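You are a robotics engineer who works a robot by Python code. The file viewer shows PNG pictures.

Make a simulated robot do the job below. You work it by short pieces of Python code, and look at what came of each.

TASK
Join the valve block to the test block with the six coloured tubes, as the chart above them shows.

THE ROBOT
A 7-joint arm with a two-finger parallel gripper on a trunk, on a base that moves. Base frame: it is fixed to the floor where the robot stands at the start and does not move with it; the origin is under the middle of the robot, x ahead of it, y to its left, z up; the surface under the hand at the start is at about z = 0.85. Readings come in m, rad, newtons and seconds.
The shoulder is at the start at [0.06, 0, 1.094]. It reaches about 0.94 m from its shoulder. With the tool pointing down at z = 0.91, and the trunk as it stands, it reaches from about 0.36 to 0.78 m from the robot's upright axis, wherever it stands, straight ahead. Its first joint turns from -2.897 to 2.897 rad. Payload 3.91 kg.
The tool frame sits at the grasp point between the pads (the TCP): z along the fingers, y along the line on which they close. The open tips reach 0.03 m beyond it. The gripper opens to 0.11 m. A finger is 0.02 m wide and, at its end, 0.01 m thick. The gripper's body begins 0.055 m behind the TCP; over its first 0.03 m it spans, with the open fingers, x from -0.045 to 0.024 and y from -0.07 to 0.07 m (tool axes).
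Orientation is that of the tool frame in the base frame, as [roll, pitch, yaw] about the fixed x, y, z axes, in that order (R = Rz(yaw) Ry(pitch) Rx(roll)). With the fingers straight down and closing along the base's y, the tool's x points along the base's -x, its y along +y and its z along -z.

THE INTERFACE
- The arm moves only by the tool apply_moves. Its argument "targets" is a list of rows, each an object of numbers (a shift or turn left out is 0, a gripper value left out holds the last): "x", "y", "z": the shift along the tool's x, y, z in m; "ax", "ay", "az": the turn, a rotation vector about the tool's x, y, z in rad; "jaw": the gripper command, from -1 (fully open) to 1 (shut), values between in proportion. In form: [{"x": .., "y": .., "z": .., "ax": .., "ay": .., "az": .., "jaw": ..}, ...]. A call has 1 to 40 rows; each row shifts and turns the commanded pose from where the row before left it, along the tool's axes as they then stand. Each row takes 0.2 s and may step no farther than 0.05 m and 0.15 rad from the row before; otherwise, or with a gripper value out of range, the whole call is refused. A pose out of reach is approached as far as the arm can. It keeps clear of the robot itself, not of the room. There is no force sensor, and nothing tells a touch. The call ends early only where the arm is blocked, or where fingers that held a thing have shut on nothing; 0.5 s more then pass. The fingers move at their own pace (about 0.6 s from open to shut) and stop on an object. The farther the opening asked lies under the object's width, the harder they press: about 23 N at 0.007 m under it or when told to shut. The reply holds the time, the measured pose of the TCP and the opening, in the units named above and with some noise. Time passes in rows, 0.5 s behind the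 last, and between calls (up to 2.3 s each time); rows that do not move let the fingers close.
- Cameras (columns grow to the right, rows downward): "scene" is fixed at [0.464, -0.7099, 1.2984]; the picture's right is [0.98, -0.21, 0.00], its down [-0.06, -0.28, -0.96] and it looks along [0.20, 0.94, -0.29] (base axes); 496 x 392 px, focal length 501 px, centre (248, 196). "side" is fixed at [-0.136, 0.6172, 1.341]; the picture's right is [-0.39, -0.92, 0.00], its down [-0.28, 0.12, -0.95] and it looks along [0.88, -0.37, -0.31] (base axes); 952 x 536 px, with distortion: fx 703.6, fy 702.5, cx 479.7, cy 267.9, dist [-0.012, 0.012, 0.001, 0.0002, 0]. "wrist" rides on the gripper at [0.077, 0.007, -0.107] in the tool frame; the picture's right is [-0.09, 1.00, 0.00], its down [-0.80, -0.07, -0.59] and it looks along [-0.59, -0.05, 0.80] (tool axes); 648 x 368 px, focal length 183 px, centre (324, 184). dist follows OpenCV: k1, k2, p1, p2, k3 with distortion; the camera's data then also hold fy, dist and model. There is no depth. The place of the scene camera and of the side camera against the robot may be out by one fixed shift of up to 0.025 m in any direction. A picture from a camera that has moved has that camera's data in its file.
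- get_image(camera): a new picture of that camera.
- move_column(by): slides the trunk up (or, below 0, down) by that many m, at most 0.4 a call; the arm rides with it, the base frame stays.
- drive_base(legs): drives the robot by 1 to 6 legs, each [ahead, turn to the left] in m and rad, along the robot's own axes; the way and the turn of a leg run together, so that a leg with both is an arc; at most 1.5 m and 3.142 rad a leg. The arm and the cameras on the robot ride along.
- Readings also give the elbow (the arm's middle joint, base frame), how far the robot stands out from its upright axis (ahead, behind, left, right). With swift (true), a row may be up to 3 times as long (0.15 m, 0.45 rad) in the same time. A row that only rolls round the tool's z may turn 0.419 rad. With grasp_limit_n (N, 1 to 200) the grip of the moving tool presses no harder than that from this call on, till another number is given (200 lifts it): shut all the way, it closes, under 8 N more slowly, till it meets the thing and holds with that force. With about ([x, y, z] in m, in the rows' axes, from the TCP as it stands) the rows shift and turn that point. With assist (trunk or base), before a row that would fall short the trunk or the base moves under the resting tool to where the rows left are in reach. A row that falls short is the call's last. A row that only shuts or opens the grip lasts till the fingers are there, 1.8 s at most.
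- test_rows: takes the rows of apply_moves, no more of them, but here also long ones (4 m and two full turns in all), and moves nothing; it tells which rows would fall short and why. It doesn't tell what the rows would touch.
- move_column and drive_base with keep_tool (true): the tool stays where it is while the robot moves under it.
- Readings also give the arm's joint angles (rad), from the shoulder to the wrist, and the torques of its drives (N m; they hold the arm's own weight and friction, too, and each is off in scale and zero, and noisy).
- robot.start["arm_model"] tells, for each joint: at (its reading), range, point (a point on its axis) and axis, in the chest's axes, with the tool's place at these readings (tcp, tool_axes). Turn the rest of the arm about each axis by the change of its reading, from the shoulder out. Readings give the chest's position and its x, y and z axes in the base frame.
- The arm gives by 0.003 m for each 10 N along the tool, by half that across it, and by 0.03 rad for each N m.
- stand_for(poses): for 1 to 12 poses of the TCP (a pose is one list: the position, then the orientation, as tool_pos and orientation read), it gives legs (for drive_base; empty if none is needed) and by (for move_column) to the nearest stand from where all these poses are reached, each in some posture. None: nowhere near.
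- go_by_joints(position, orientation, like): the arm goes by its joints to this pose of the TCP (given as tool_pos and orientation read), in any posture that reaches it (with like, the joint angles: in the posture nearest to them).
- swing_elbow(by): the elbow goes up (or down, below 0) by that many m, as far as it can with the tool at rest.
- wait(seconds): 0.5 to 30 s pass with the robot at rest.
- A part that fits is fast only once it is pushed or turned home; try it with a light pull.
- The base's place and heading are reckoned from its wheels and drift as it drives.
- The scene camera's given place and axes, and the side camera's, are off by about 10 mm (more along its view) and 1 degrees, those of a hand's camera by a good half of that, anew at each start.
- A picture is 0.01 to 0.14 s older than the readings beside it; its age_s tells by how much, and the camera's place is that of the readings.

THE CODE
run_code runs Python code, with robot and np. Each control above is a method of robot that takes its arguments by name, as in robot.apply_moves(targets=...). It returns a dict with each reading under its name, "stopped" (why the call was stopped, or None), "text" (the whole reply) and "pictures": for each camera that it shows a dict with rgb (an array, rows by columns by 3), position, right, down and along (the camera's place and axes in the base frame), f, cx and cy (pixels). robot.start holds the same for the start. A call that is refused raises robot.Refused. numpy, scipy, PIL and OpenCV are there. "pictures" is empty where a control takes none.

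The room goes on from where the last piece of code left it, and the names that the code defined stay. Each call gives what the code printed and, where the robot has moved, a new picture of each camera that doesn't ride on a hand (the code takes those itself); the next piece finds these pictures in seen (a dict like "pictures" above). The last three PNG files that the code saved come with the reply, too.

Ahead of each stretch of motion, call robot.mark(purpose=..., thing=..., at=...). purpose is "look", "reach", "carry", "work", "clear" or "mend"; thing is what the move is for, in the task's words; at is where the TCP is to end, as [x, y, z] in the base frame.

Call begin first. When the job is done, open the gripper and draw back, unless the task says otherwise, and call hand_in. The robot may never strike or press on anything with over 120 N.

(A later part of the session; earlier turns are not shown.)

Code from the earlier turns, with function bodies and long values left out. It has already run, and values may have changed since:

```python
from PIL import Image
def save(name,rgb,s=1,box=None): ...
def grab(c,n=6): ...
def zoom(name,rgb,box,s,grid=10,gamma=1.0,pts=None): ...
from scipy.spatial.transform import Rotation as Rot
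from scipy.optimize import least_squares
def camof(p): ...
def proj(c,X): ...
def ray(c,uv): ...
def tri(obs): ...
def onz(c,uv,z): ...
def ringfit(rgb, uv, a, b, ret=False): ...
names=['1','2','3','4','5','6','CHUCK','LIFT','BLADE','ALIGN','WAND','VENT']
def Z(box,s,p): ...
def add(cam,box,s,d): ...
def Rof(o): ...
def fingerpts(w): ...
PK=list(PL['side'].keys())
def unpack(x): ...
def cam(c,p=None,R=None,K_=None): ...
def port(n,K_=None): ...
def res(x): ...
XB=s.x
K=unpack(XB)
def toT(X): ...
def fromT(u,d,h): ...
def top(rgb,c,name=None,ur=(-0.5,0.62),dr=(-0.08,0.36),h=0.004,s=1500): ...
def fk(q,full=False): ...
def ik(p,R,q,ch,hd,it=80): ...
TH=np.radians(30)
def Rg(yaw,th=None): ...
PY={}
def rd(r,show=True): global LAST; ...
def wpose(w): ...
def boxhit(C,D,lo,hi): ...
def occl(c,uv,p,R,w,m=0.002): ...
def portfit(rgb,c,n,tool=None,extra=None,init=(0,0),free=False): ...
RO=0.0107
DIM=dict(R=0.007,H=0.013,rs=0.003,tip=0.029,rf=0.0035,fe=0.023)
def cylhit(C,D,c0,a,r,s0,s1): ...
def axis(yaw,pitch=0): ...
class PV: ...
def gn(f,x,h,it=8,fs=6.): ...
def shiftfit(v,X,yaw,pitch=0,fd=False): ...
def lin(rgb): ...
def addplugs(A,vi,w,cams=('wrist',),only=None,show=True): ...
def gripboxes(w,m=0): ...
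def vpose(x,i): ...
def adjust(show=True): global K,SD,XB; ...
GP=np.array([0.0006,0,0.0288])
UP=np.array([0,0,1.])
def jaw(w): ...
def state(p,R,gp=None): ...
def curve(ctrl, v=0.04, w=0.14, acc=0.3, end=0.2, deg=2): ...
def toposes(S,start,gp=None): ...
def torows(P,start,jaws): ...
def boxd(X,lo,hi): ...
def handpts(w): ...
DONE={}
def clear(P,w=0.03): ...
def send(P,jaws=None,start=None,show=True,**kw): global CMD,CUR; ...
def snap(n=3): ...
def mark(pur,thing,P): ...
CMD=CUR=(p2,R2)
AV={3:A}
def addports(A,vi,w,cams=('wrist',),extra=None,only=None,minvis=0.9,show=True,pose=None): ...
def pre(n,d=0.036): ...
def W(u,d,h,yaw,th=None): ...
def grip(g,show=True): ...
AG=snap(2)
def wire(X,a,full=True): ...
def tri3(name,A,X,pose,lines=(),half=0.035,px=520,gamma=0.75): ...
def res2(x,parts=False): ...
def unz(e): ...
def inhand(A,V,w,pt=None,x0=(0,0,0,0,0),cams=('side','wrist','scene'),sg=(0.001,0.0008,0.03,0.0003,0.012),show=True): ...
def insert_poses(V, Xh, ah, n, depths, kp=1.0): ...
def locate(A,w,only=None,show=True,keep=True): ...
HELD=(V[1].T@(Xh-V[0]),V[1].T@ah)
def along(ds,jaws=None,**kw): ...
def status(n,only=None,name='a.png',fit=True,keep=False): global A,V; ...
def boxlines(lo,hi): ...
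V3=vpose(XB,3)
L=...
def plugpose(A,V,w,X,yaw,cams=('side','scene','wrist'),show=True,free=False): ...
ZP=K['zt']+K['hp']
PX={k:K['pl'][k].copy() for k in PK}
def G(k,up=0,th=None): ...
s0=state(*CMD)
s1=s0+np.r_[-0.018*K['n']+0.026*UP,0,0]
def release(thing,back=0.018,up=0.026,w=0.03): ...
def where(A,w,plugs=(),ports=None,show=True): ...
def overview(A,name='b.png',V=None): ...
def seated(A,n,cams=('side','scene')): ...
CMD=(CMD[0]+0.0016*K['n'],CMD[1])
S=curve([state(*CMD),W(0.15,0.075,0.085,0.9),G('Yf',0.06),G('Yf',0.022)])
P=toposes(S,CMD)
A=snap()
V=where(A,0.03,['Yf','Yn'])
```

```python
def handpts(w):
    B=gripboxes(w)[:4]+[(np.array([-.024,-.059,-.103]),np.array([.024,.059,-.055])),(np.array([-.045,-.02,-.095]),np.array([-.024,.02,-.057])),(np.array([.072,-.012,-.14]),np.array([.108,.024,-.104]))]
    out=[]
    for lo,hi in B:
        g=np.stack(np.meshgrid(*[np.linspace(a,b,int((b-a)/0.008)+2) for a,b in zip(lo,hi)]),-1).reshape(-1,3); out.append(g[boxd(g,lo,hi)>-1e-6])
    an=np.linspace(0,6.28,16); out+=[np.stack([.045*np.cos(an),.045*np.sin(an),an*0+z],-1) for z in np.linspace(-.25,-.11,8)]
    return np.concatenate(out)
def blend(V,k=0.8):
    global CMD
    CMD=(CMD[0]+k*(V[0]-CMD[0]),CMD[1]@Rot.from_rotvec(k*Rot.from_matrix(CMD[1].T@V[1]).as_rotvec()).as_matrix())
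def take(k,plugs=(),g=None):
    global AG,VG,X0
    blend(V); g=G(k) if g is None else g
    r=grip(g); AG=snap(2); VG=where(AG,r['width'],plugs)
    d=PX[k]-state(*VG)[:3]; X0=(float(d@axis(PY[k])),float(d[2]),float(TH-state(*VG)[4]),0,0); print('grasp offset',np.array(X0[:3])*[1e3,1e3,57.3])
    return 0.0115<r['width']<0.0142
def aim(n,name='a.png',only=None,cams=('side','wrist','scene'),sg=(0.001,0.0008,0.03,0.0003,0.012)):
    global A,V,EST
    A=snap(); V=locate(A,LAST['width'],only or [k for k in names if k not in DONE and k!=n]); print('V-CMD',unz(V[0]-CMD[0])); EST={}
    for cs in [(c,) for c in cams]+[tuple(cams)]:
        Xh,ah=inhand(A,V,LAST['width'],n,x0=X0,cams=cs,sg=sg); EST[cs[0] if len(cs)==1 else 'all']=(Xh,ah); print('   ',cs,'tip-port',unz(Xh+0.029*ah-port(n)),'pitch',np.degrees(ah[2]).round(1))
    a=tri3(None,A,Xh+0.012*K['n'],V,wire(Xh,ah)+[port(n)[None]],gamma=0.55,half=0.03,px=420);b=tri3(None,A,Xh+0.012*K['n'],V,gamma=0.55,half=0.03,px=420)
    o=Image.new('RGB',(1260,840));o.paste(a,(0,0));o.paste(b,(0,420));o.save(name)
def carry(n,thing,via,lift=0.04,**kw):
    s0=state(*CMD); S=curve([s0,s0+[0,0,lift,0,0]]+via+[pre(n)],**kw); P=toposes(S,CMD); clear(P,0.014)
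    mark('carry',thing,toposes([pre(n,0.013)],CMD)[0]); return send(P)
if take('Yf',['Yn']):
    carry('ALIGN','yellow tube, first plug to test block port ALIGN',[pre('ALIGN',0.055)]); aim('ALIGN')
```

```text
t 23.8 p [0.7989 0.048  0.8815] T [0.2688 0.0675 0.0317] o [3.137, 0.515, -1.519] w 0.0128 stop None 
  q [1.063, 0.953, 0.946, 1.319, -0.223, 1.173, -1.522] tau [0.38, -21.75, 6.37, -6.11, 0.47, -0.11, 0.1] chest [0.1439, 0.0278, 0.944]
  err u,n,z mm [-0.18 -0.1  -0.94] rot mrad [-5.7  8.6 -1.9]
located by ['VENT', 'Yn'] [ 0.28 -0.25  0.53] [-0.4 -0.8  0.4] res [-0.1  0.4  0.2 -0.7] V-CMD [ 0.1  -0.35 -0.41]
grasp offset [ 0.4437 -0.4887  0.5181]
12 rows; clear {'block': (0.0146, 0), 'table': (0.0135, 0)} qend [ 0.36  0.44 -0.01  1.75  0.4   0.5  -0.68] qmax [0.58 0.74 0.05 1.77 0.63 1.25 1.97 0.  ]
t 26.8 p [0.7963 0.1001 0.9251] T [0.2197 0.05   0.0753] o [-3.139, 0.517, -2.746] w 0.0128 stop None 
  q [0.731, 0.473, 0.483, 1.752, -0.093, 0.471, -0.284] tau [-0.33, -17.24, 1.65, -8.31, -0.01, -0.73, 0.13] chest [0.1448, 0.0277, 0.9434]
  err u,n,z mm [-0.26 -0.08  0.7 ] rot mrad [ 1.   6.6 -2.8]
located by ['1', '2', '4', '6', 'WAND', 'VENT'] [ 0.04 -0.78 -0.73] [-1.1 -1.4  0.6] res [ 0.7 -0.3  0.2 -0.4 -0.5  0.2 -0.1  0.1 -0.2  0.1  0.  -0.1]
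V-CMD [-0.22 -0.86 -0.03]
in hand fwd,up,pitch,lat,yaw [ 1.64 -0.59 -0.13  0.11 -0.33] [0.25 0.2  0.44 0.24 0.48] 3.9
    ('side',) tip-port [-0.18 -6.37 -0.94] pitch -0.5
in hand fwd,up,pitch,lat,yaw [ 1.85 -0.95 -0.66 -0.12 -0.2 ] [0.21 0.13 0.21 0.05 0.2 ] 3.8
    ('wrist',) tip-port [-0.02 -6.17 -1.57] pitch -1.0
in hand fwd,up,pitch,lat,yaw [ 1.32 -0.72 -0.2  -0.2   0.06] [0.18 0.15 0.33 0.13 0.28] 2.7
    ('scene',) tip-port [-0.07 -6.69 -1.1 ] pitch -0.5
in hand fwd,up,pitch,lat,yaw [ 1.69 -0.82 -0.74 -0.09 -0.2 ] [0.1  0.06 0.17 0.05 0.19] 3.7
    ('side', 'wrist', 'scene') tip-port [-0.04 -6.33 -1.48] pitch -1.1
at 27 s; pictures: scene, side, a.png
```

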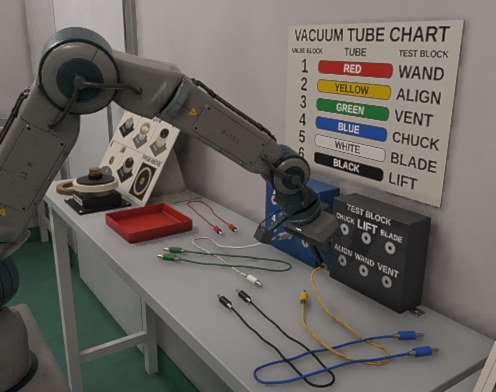

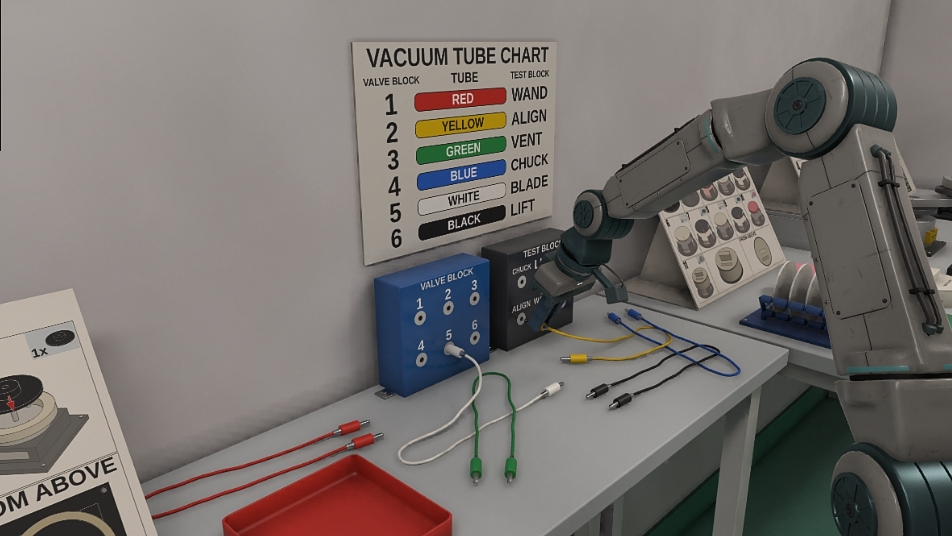

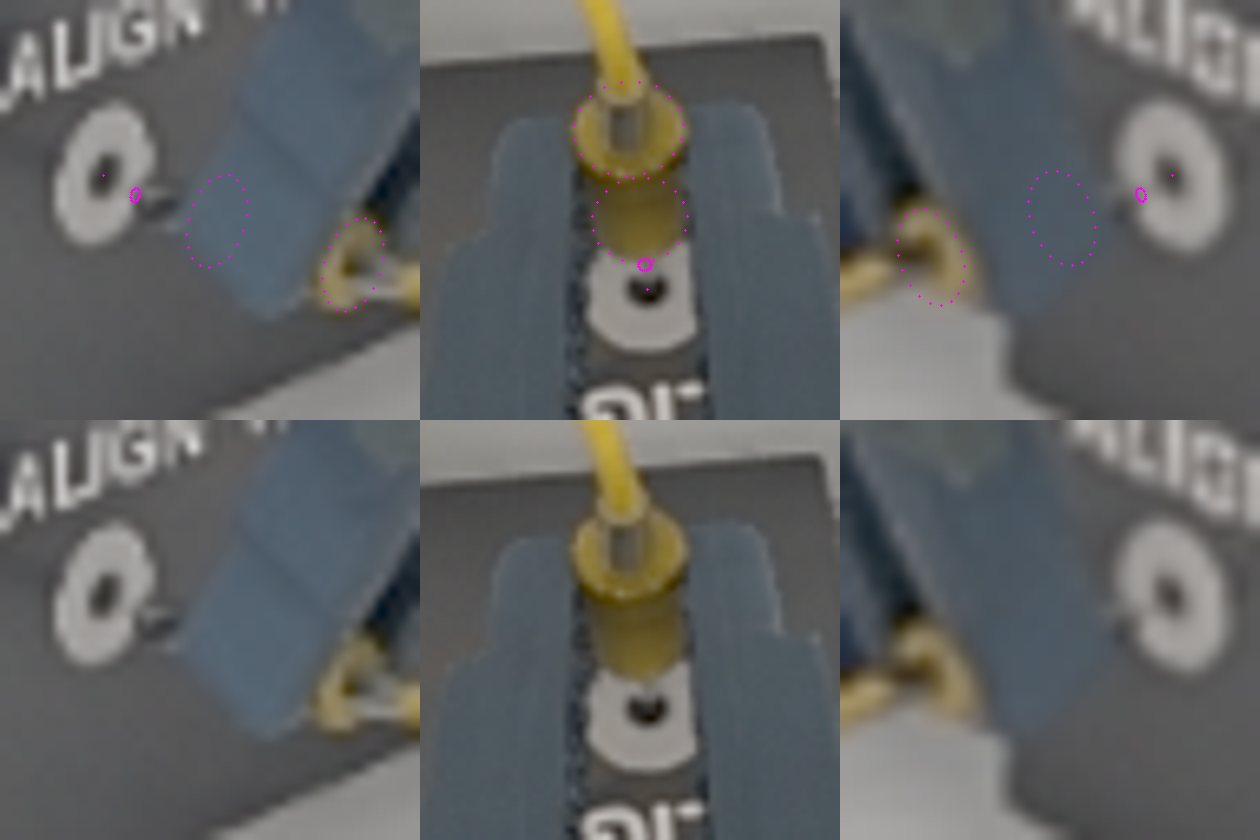

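```python
def force():
    q=np.array(LAST['joint angles']); P,Rt,pts,axs=fk(q,True); Rb=np.array(LAST['chest axes']).T
    J=np.cross(axs,P+Rt@GP-pts)@(Rb.T@K['n']); w=1/np.array([.7,.9,.6,.5,.2,.15,.1]); d=np.array(LAST['joint torques'])-TAU0
    return round(float((J*w)@(d*w)/((J*w)@(J*w))),1)
def press(n,thing,use=('side','scene','all'),over=0.0235,name='a.png'):
    global HELD,TAU0
    Xh=np.mean([EST[k][0] for k in use],0);ah=np.mean([EST[k][1] for k in use],0);ah/=np.linalg.norm(ah)
    HELD=(V[1].T@(Xh-V[0]),V[1].T@ah); TAU0=np.array(LAST['joint torques'])
    d0=(Xh+0.029*ah-port(n))@K['n']
    P=insert_poses(V,Xh,ah,n,[d0+0.0015,-0.002,0.002,0.006,0.011,0.016,0.020,over,over])
    mark('work',thing,insert_poses(V,Xh,ah,n,[0.016])[0]); send(P,start=V); f=force(); print('force',f)
    return status(n,name=name),f
def pull(n,thing,back=None):
    mark('work',thing,V); back=back or float((CMD[0]-V[0])@K['n'])+0.0028
    along([-back*0.5,-back*0.85,-back]); print('force',force()); return status(n,name=None,fit=False)
t,f=press('ALIGN','yellow tube, press plug into test block port ALIGN')
if 15.5<t[1]<17.8 and f>12: pull('ALIGN','yellow tube, light pull on the plug in ALIGN')
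overview(A)
```

```text
t 29.1 p [0.8166 0.1086 0.9253] T [0.2196 0.028  0.0755] o [3.14, 0.512, -2.746] w 0.0127 stop None 
  q [0.679, 0.527, 0.456, 1.656, -0.112, 0.518, -0.26] tau [-2.44, -19.47, 4.55, -14.32, 0.34, -4.36, 0.14] chest [0.1442, 0.027, 0.9435]
  err u,n,z mm [-0.24 -6.86  0.29] rot mrad [-5.2 17.8  1.5]
force 18.2
located by ['1', '2', '4', '6', 'WAND', 'VENT'] [ 0.47  0.11 -0.  ] [ 0.2 -0.6 -1. ] res [ 0.4 -0.1 -0.  -0.2 -0.4  0.3 -0.   0.1  0.1  0.  -0.2 -0.1]
tip by hand [ 0.08 16.29 -0.48]
in hand fwd,up,pitch,lat,yaw [ 1.54 -0.04  1.84 -0.18 -0.24] [0.09 0.1  0.39 0.06 0.22] 3.8
tip by fit [ 0.25 16.29  1.31]
t 30.0 p [0.8159 0.1106 0.9257] T [0.2175 0.0278 0.0759] o [-3.139, 0.532, -2.747] w 0.0127 stop None 
  q [0.691, 0.513, 0.463, 1.686, -0.106, 0.483, -0.267] tau [0.32, -18.9, 2.79, -6.9, 0.16, 0.15, 0.01] chest [0.1459, 0.0279, 0.9439]
  err u,n,z mm [-2.35  2.81  0.69] rot mrad [-0.5 -2.1  2.4]
force -3.9
located by ['1', '2', '4', '6', 'WAND', 'VENT'] [ 2.3  -0.55 -1.09] [-0.7 -0.2 -0.1] res [ 0.2 -0.1 -0.2 -0.1  0.   0.  -0.3  0.1 -0.1  0.  -0.1 -0.1]
tip by hand [ 0.01 16.26 -0.3 ]
at 30 s; pictures: scene, side, a.png, b.png
```

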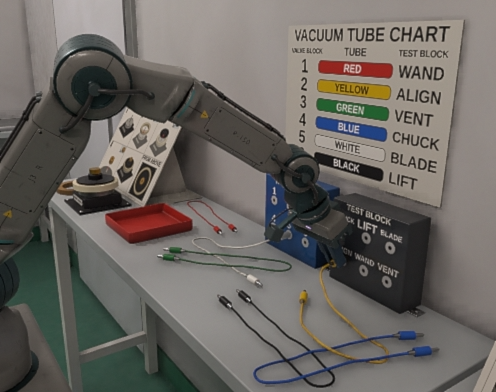

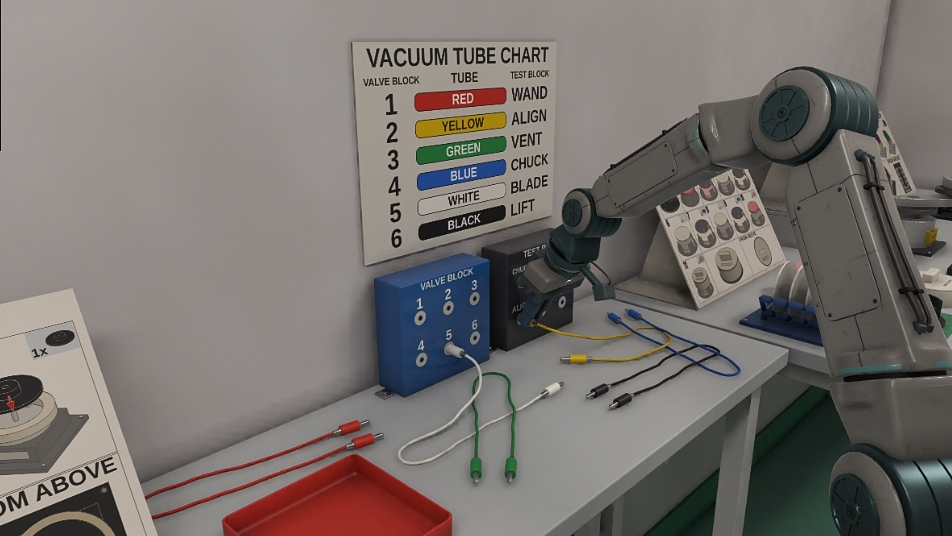

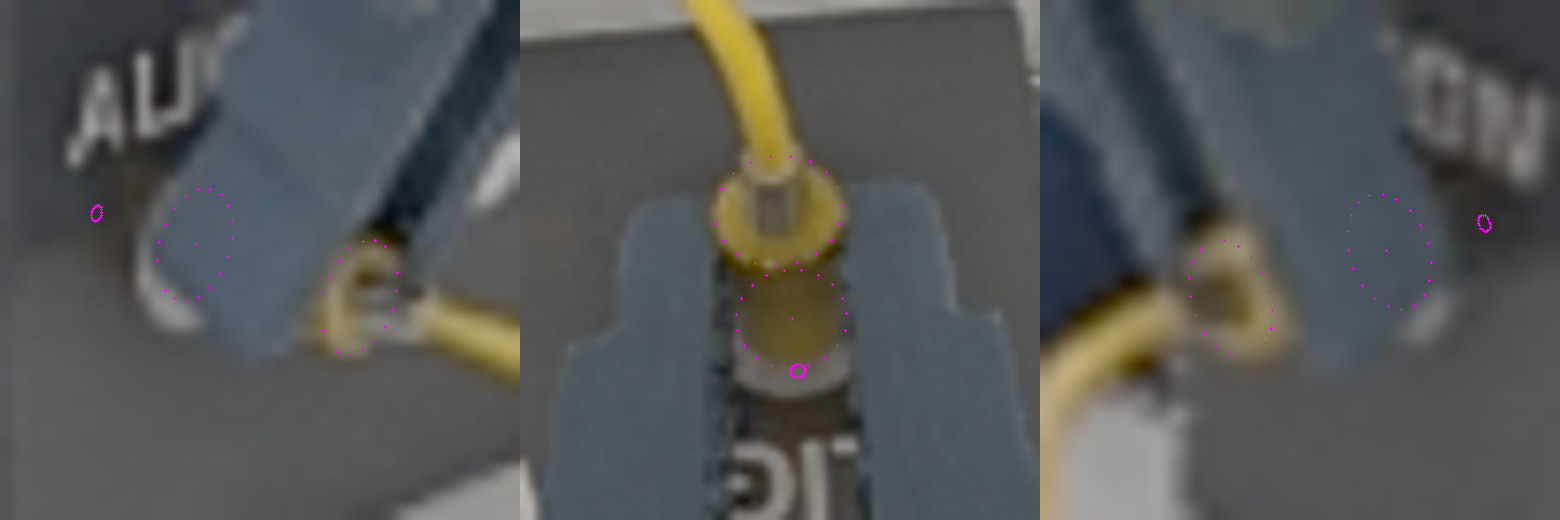

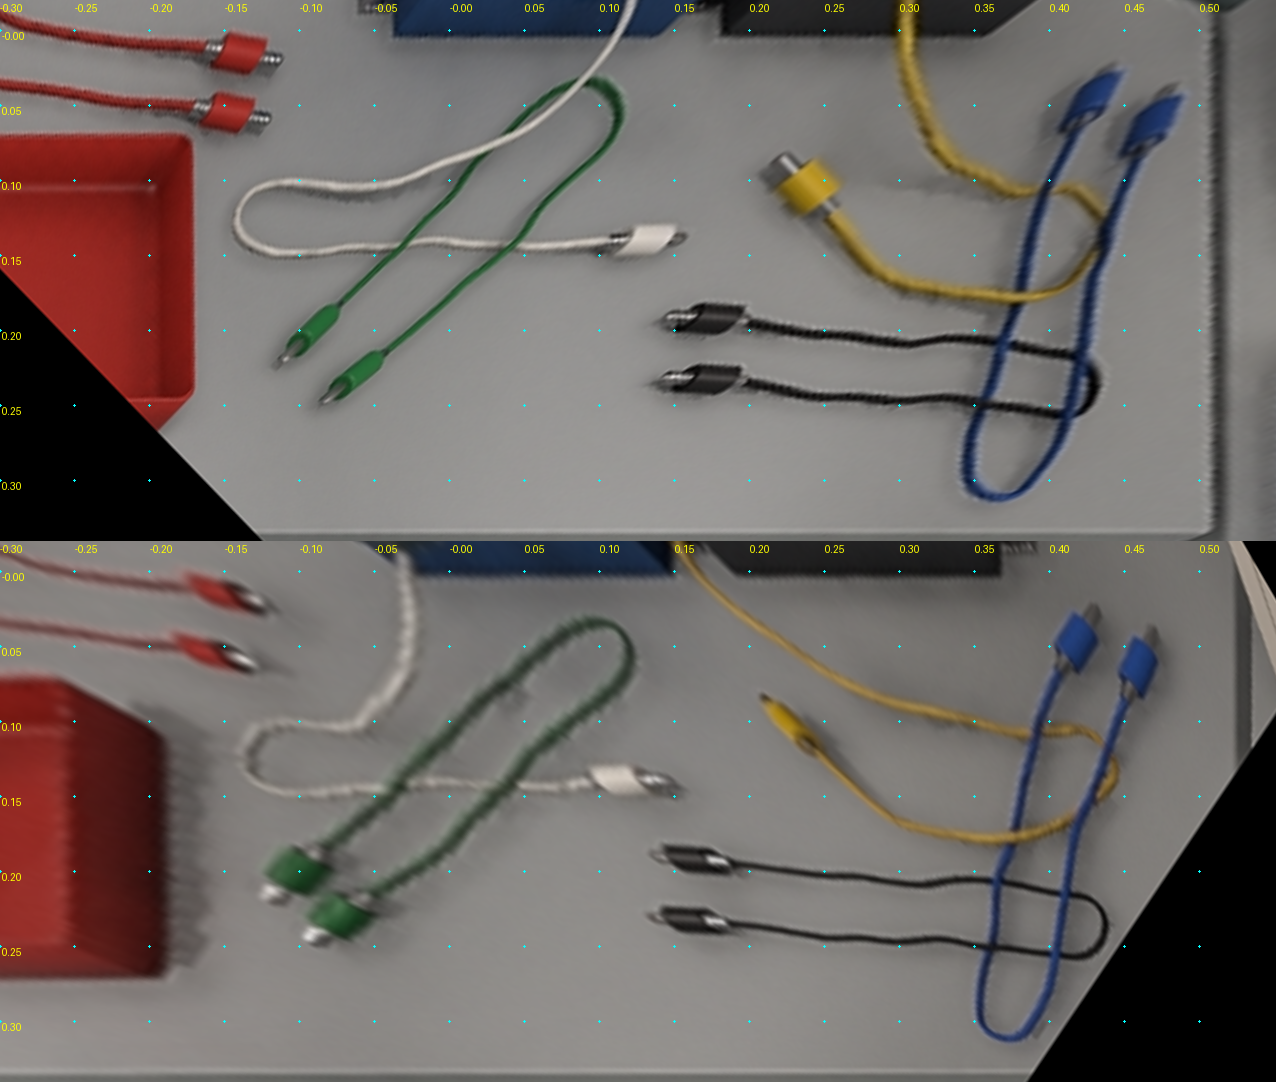

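```python
DONE['ALIGN']='Y'
for k in ['Kf','Kn']: PX[k],PY[k]=plugpose(A,V,0.0127,PX[k],PY[k],('side','scene'))
PX['Yn'],PY['Yn']=plugpose(A,V,0.0127,fromT(np.array(0.235),np.array(0.104),0.007),K['h']+np.radians(48),('side','scene'))
def reach(k,thing,via,plugs=(),up=0.022,top_=0.06,w=None,ports=None,g=None,name='a.png'):
    global A,V
    g=G(k) if g is None else g
    S=curve([state(*CMD)]+via+[g+[0,0,top_,0,0],g+[0,0,up,0,0]]); P=toposes(S,CMD); clear(P)
    mark('reach',thing,toposes([g],CMD)[0]); r=send(P,None if w is None else jaw(w))
    A=snap(); V=where(A,r['width'],[k]+list(plugs),ports); print('off',unz(state(*V)[:3]-g[:3]-up*UP))
    zoom(name,A['wrist']['rgb'],(120,30,520,230),2.6,0,gamma=0.75,pts=[proj(cam('wrist',*V),PX[j]) for j in [k]+list(plugs)])
release('yellow tube, plug in ALIGN')
reach('Kf','black tube, first plug',[W(0.2,0.12,0.085,1.0)],['Kn']); seated(A,'ALIGN')
```

```text
plug ['side', 'scene'] T [0.1681 0.1951 0.0064] moved [ 0.11 -0.23  0.  ] yaw 107.8 pitch [] rms 7.5
plug ['side', 'scene'] T [0.166  0.2354 0.0064] moved [-0.12 -0.47  0.  ] yaw 108.9 pitch [] rms 7.9
plug ['side', 'scene'] T [0.2335 0.1079 0.0064] moved [-1.54 -3.87  0.  ] yaw 67.8 pitch [] rms 8.2
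  err u,n,z mm [-1.2   1.35  1.09] rot mrad [ 2.9 -2.1  0.5]
14 rows; clear {'block': (0.0299, 0), 'ALIGN': (0.0176, 0), 'table': (0.0239, 13)} qend [ 0.53  0.42  0.    1.84  0.51  1.18 -2.29] qmax [0.55 0.42 0.05 1.84 0.64 1.21 2.29 0.  ]
t 34.7 p [0.6469 0.0806 0.9053] T [0.1806 0.1955 0.0555] o [-3.14, 0.529, -1.258] w 0.0295 stop None 
  q [1.337, 0.705, 1.133, 1.845, -0.126, 1.072, -1.71] tau [0.62, -15.27, 5.56, -6.32, 0.48, -0.03, 0.09] chest [0.1448, 0.0286, 0.9441]
  err u,n,z mm [-1.39  0.75  0.86] rot mrad [ 0.7 -5.4 -1.5]
located by ['6', 'Kf', 'Kn'] [ 1.29 -0.39  0.25] [ 0.7 -1.2 -0.4] res [-0.2  0.4  0.2 -0.4  0.4 -0.5] V-CMD [-0.1   0.36  1.11]
off [-0.24  0.43  1.19]
seat ALIGN Y [('side', [-0.5, -0.5]), ('scene', [0.3, -0.3])]
at 35 s; pictures: scene, side, a.png
```

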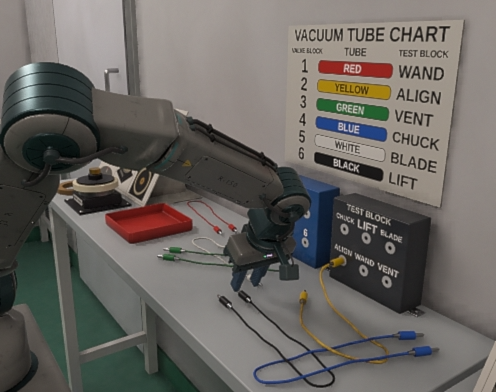

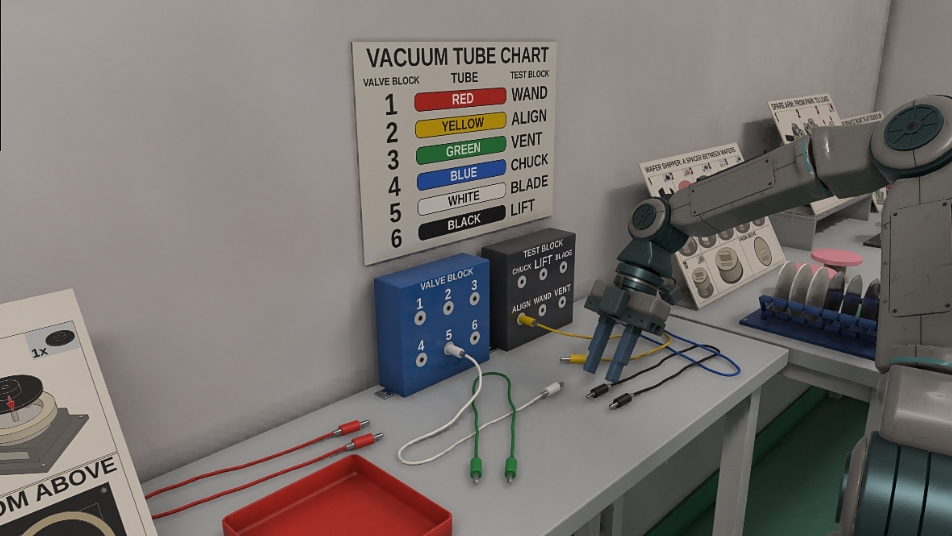

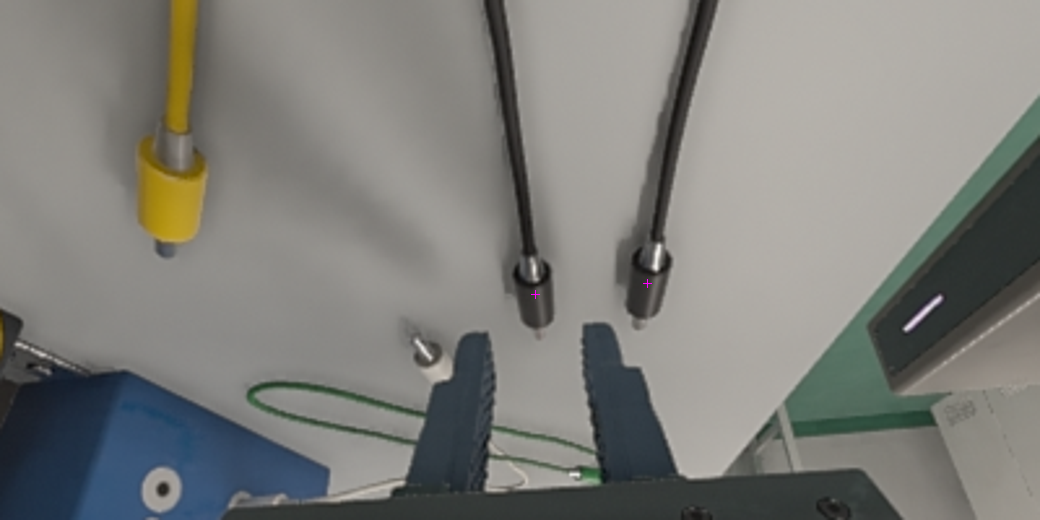

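```python
if take('Kf',['Kn']):
    carry('6','black tube, first plug to valve block port 6',[W(0.112,0.135,0.052,K['h']+0.3)],lift=0.045); aim('6')
```

```text
t 36.2 p [0.6463 0.0798 0.8813] T [0.1811 0.1963 0.0315] o [3.141, 0.521, -1.263] w 0.0128 stop None 
  q [1.312, 0.733, 1.096, 1.866, -0.154, 1.026, -1.709] tau [0.37, -15.54, 5.72, -5.89, 0.49, -0.05, 0.01] chest [0.1447, 0.0286, 0.9441]
  err u,n,z mm [-0.88 -0.11 -1.14] rot mrad [1.  2.6 2.8]
located by ['6', 'Kn'] [0.28 0.1  0.48] [ 0.7 -0.9 -0.1] res [-0.1  0.3  0.  -0.3] V-CMD [-0.6  -0.01 -0.66]
grasp offset [-0.5414 -0.3329  0.1255]
14 rows; clear {'table': (0.0138, 0), '5': (0.031, 13), 'block': (0.0267, 13)} qend [ 0.14  0.37 -0.01  1.86  0.21  0.41 -0.32] qmax [0.57 0.43 0.05 2.07 0.73 1.15 2.28 0.  ]
t 39.5 p [0.7546 0.2026 0.9241] T [0.109  0.0493 0.0743] o [3.139, 0.524, -2.749] w 0.0128 stop None 
  q [0.429, 0.387, 0.351, 1.857, -0.141, 0.401, -0.03] tau [0.16, -15.99, 1.64, -8.32, 0.03, -0.81, 0.0] chest [0.1447, 0.0287, 0.9441]
  err u,n,z mm [-0.94  0.58 -0.3 ] rot mrad [-2.7 -0.4 -0.2]
located by ['4', 'LIFT', 'BLADE', 'WAND', 'VENT'] [ 0.9  -0.61 -0.37] [-0.4 -0.3 -0. ] res [-0.  -0.2 -0.2 -0.1 -0.1 -0.  -0.3  0.1  0.3  0.1]
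V-CMD [-0.04 -0.02 -0.67]
in hand fwd,up,pitch,lat,yaw [-0.12 -0.23 -0.96 -0.07  0.21] [0.24 0.18 0.49 0.21 0.43] 3.8
    ('side',) tip-port [-0.19 -7.13 -1.36] pitch -0.9
in hand fwd,up,pitch,lat,yaw [ 0.1  -0.59 -1.98  0.12  1.87] [0.21 0.13 0.3  0.04 0.17] 2.9
    ('wrist',) tip-port [-1.21 -6.94 -2.23] pitch -1.9
in hand fwd,up,pitch,lat,yaw [-0.8  -0.48 -0.05  0.    0.04] [0.32 0.27 0.61 0.15 0.34] 2.2
    ('scene',) tip-port [-0.17 -7.81 -1.15] pitch -0.0
in hand fwd,up,pitch,lat,yaw [-0.33 -0.35 -2.04  0.1   1.45] [0.14 0.08 0.21 0.04 0.17] 3.0
    ('side', 'wrist', 'scene') tip-port [-0.99 -7.36 -2.03] pitch -2.0
at 40 s; pictures: scene, side, a.png
```

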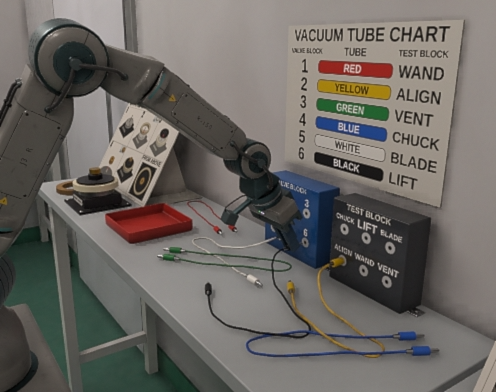

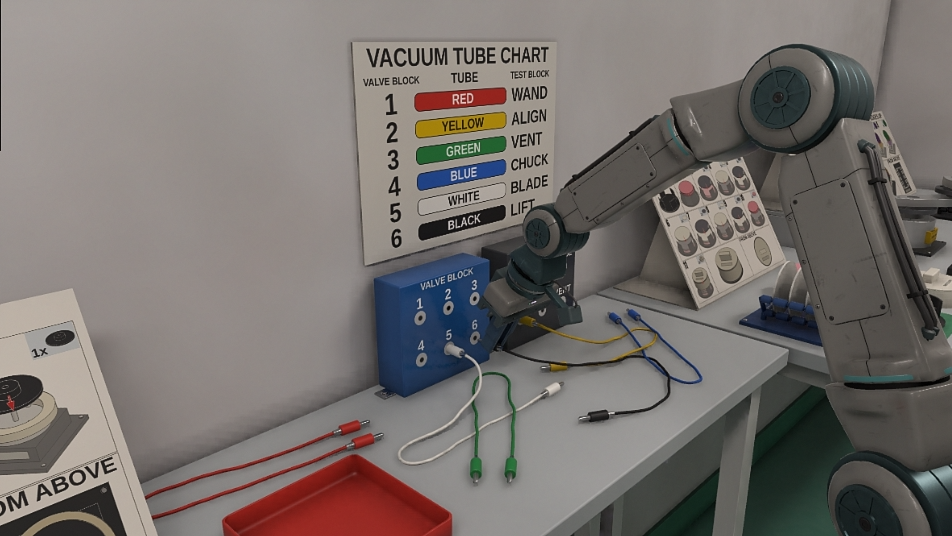

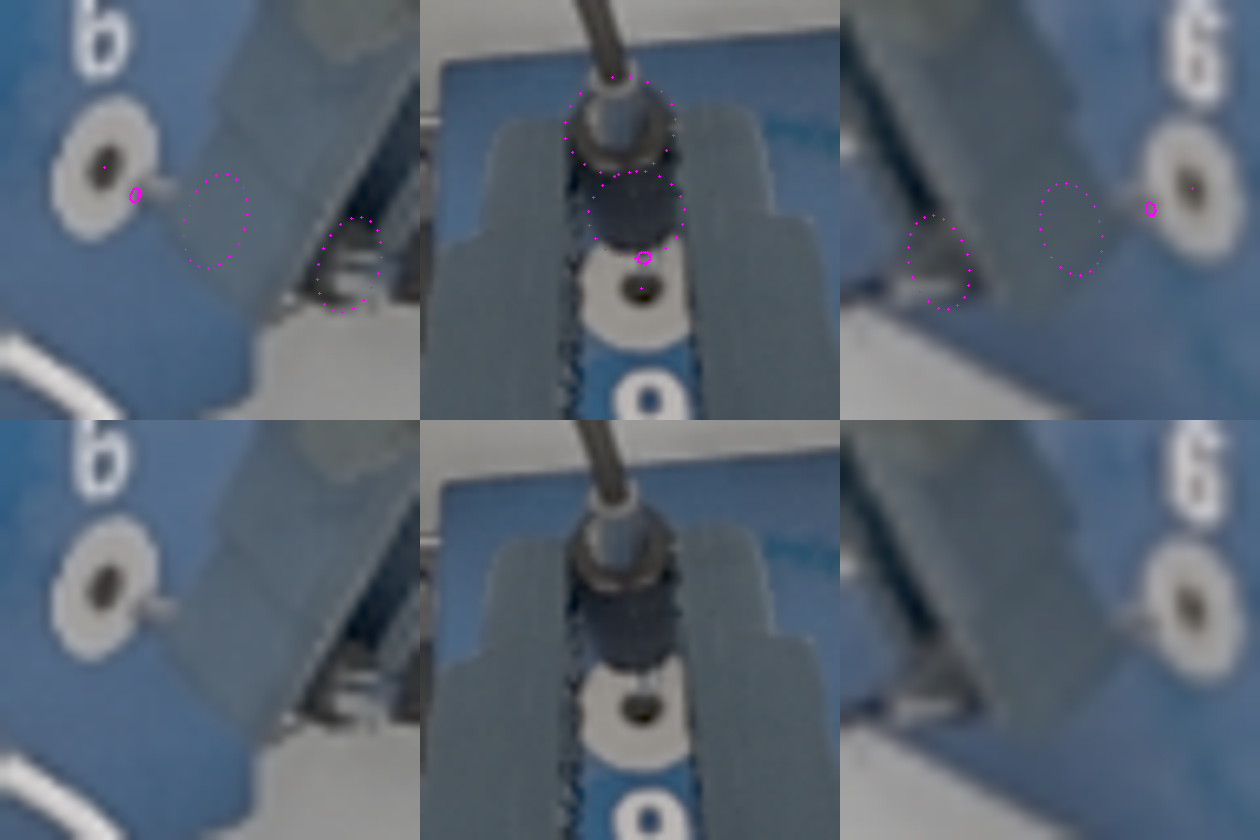

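```python
t,f=press('6','black tube, press plug into valve block port 6',name=None)
if 15.5<t[1]<17.8 and f>12: pull('6','black tube, light pull on the plug in port 6')
overview(A)
zoom('a.png',A['scene']['rgb'],(190,240,450,380),6,20,gamma=0.8)
zoom('c.png',A['side']['rgb'],(480,295,720,435),6,20,gamma=0.8)
```

```text
t 42.2 p [0.7749 0.2117 0.9249] T [0.1084 0.0271 0.0751] o [3.139, 0.525, -2.763] w 0.0128 stop None 
  q [0.379, 0.44, 0.314, 1.77, -0.166, 0.433, 0.01] tau [0.33, -18.05, 1.69, -13.72, -0.05, -4.1, 0.04] chest [0.1437, 0.0279, 0.9435]
  err u,n,z mm [-1.51 -7.64  0.39] rot mrad [ 1.  16.4  2.5]
force 15.8
located by ['4', 'LIFT', 'BLADE', 'WAND', 'VENT'] [ 1.54  0.29 -0.02] [-0.7 -0.9 -0.8] res [-0.3 -0.1  0.1 -0.2 -0.4  0.1 -0.   0.1  0.2  0.1]
tip by hand [ 0.18 15.74 -0.31]
in hand fwd,up,pitch,lat,yaw [-0.72  0.21 -3.01 -0.1   0.26] [0.18 0.1  0.26 0.04 0.16] 4.3
tip by fit [ 0.44 15.4  -0.75]
t 43.3 p [0.7755 0.2102 0.9243] T [0.11   0.0271 0.0745] o [3.14, 0.544, -2.763] w 0.0128 stop None 
  q [0.384, 0.428, 0.316, 1.792, -0.164, 0.403, 0.009] tau [0.31, -17.68, 0.24, -7.29, -0.25, -0.36, 0.07] chest [0.146, 0.0287, 0.9434]
  err u,n,z mm [ 0.11  2.49 -0.21] rot mrad [ 2.  -2.6  2.4]
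force -2.4
located by ['4', 'LIFT', 'BLADE', 'WAND', 'VENT'] [-0.07 -0.19 -0.03] [-0.9  0.1  0.2] res [ 0.1 -0.1  0.4 -0.1 -0.   0.  -0.3  0.2 -0.  -0. ]
tip by hand [ 0.19 15.71 -0.15]
at 43 s; pictures: scene, side, b.png, a.png, c.png
```

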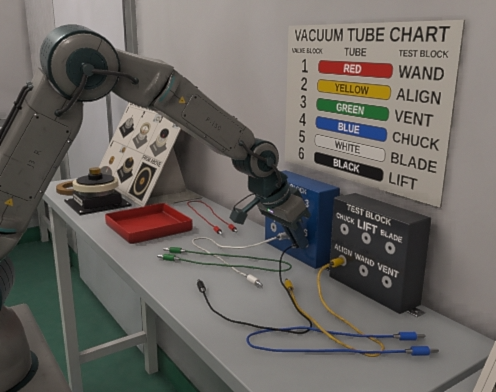

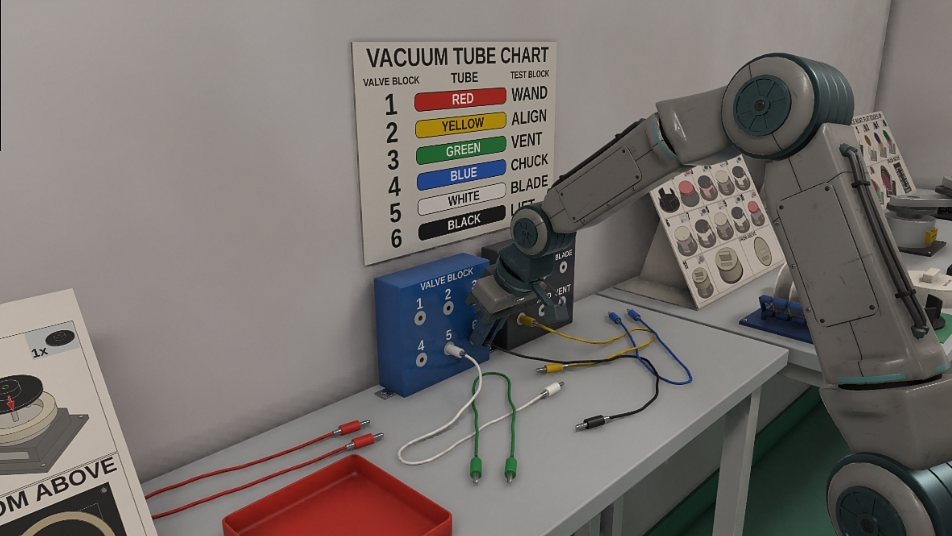

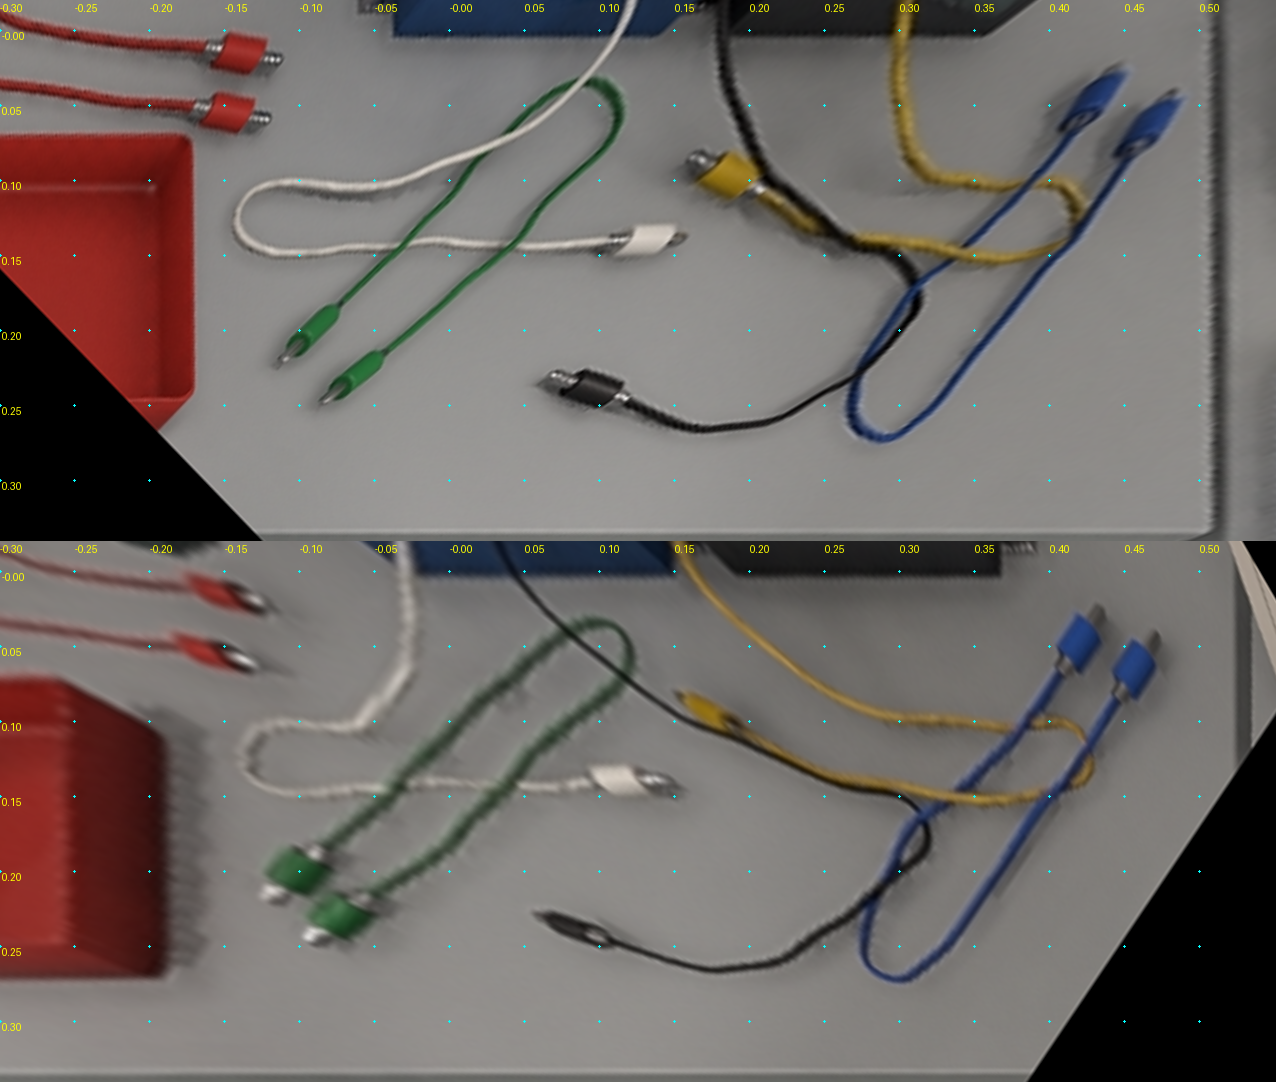

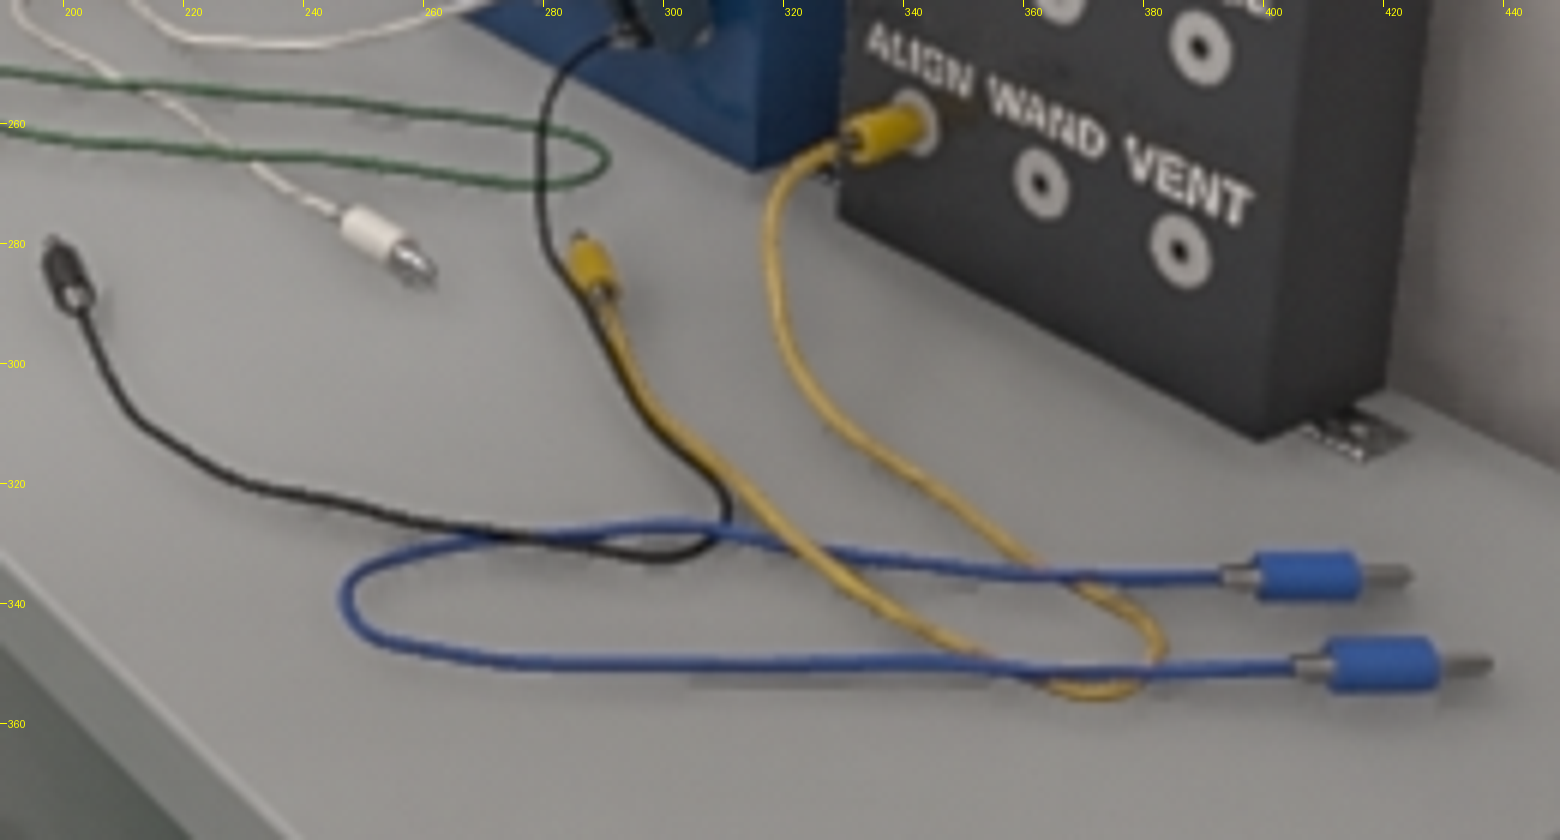

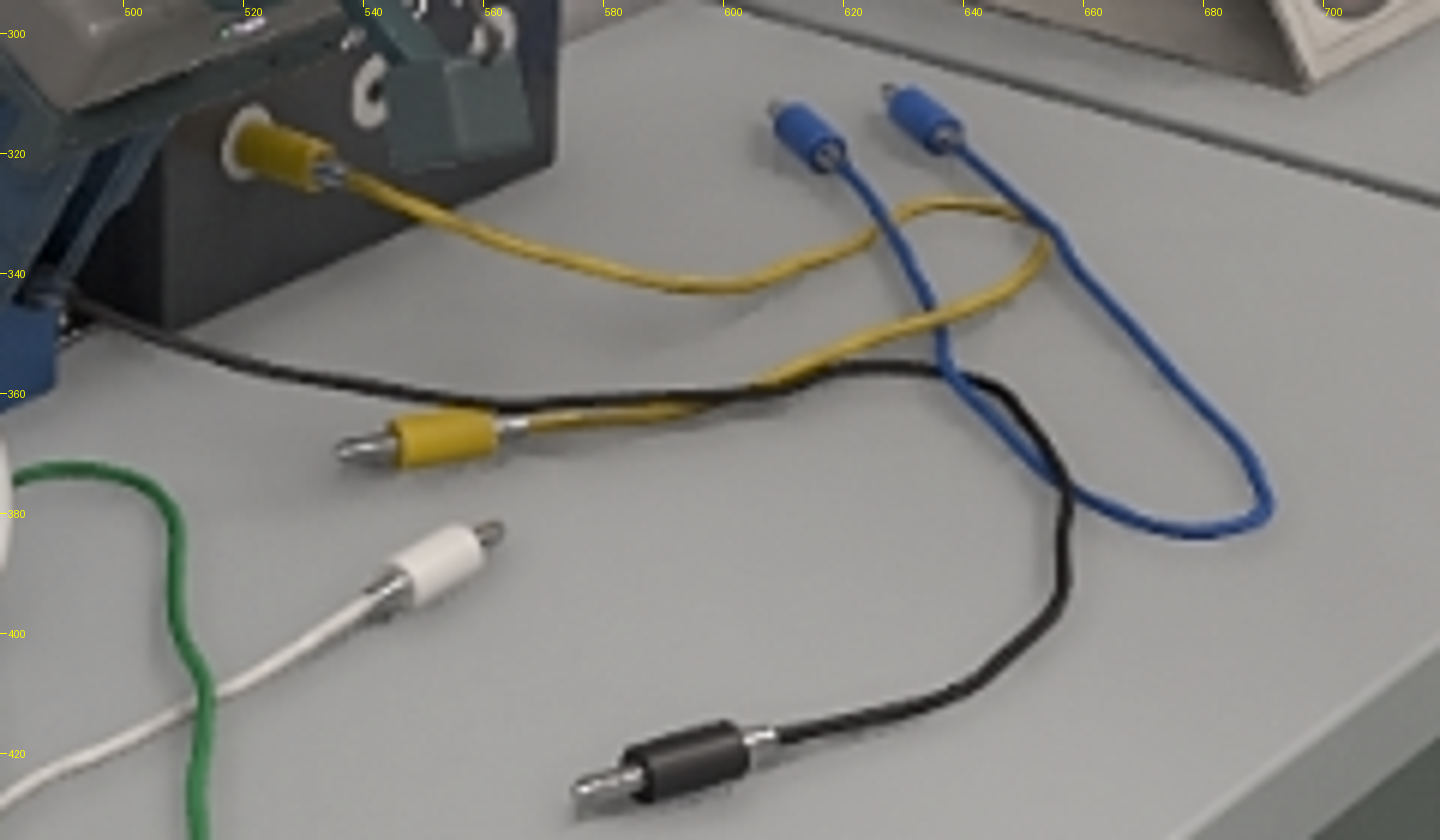

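```python
mark('work','black tube, press plug home in valve block port 6',V)
along([0.005,0.010,0.0128,0.0128]); print('force',force()); t=status('6',name=None)
def pull(n,thing,back=None):
    mark('work',thing,V); back=back or float((CMD[0]-V[0])@K['n'])+0.0034
    along([-back*0.5,-back*0.85,-back]); print('force',force()); return status(n,name=None,fit=False)
pull('6','black tube, light pull on the plug in port 6')
```

```text
t 44.2 p [0.776  0.2114 0.9263] T [0.1091 0.0262 0.0765] o [3.14, 0.517, -2.76] w 0.0128 stop None 
  q [0.377, 0.445, 0.312, 1.759, -0.164, 0.449, 0.009] tau [0.37, -17.06, 1.97, -16.26, -0.2, -5.58, 0.07] chest [0.1427, 0.0274, 0.9439]
  err u,n,z mm [-0.81 -9.38  1.79] rot mrad [ 0.4 24.4 -0.1]
force 22.8
located by ['4', 'LIFT', 'BLADE', 'WAND', 'VENT'] [ 0.9  -0.27 -1.32] [ 0.4 -0.3 -1.8] res [-0.3 -0.1  0.1 -0.3 -0.5  0.1  0.4 -0.   0.  -0. ]
tip by hand [ 0.17 15.88 -0.55]
in hand fwd,up,pitch,lat,yaw [-0.21 -0.21 -2.28 -0.09  0.76] [0.15 0.1  0.26 0.04 0.17] 4.5
tip by fit [ 0.18 16.06 -1.04]
t 45.1 p [0.7763 0.2117 0.9242] T [0.1089 0.0258 0.0744] o [3.141, 0.544, -2.762] w 0.0128 stop None 
  q [0.384, 0.428, 0.314, 1.794, -0.162, 0.4, 0.005] tau [1.78, -17.46, 0.21, -6.53, -0.11, 0.0, 0.06] chest [0.145, 0.0281, 0.943]
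  err u,n,z mm [-0.97  4.06 -0.31] rot mrad [ 2.5 -2.6  1.5]
force -4.4
located by ['4', 'LIFT', 'BLADE', 'WAND', 'VENT'] [ 0.87 -1.38 -0.2 ] [-0.5 -0.6 -0.6] res [ 0.  -0.2 -0.1 -0.2 -0.4  0.  -0.1  0.2  0.3  0.1]
tip by hand [ 0.09 15.85 -0.38]
at 45 s; pictures: scene, side
```

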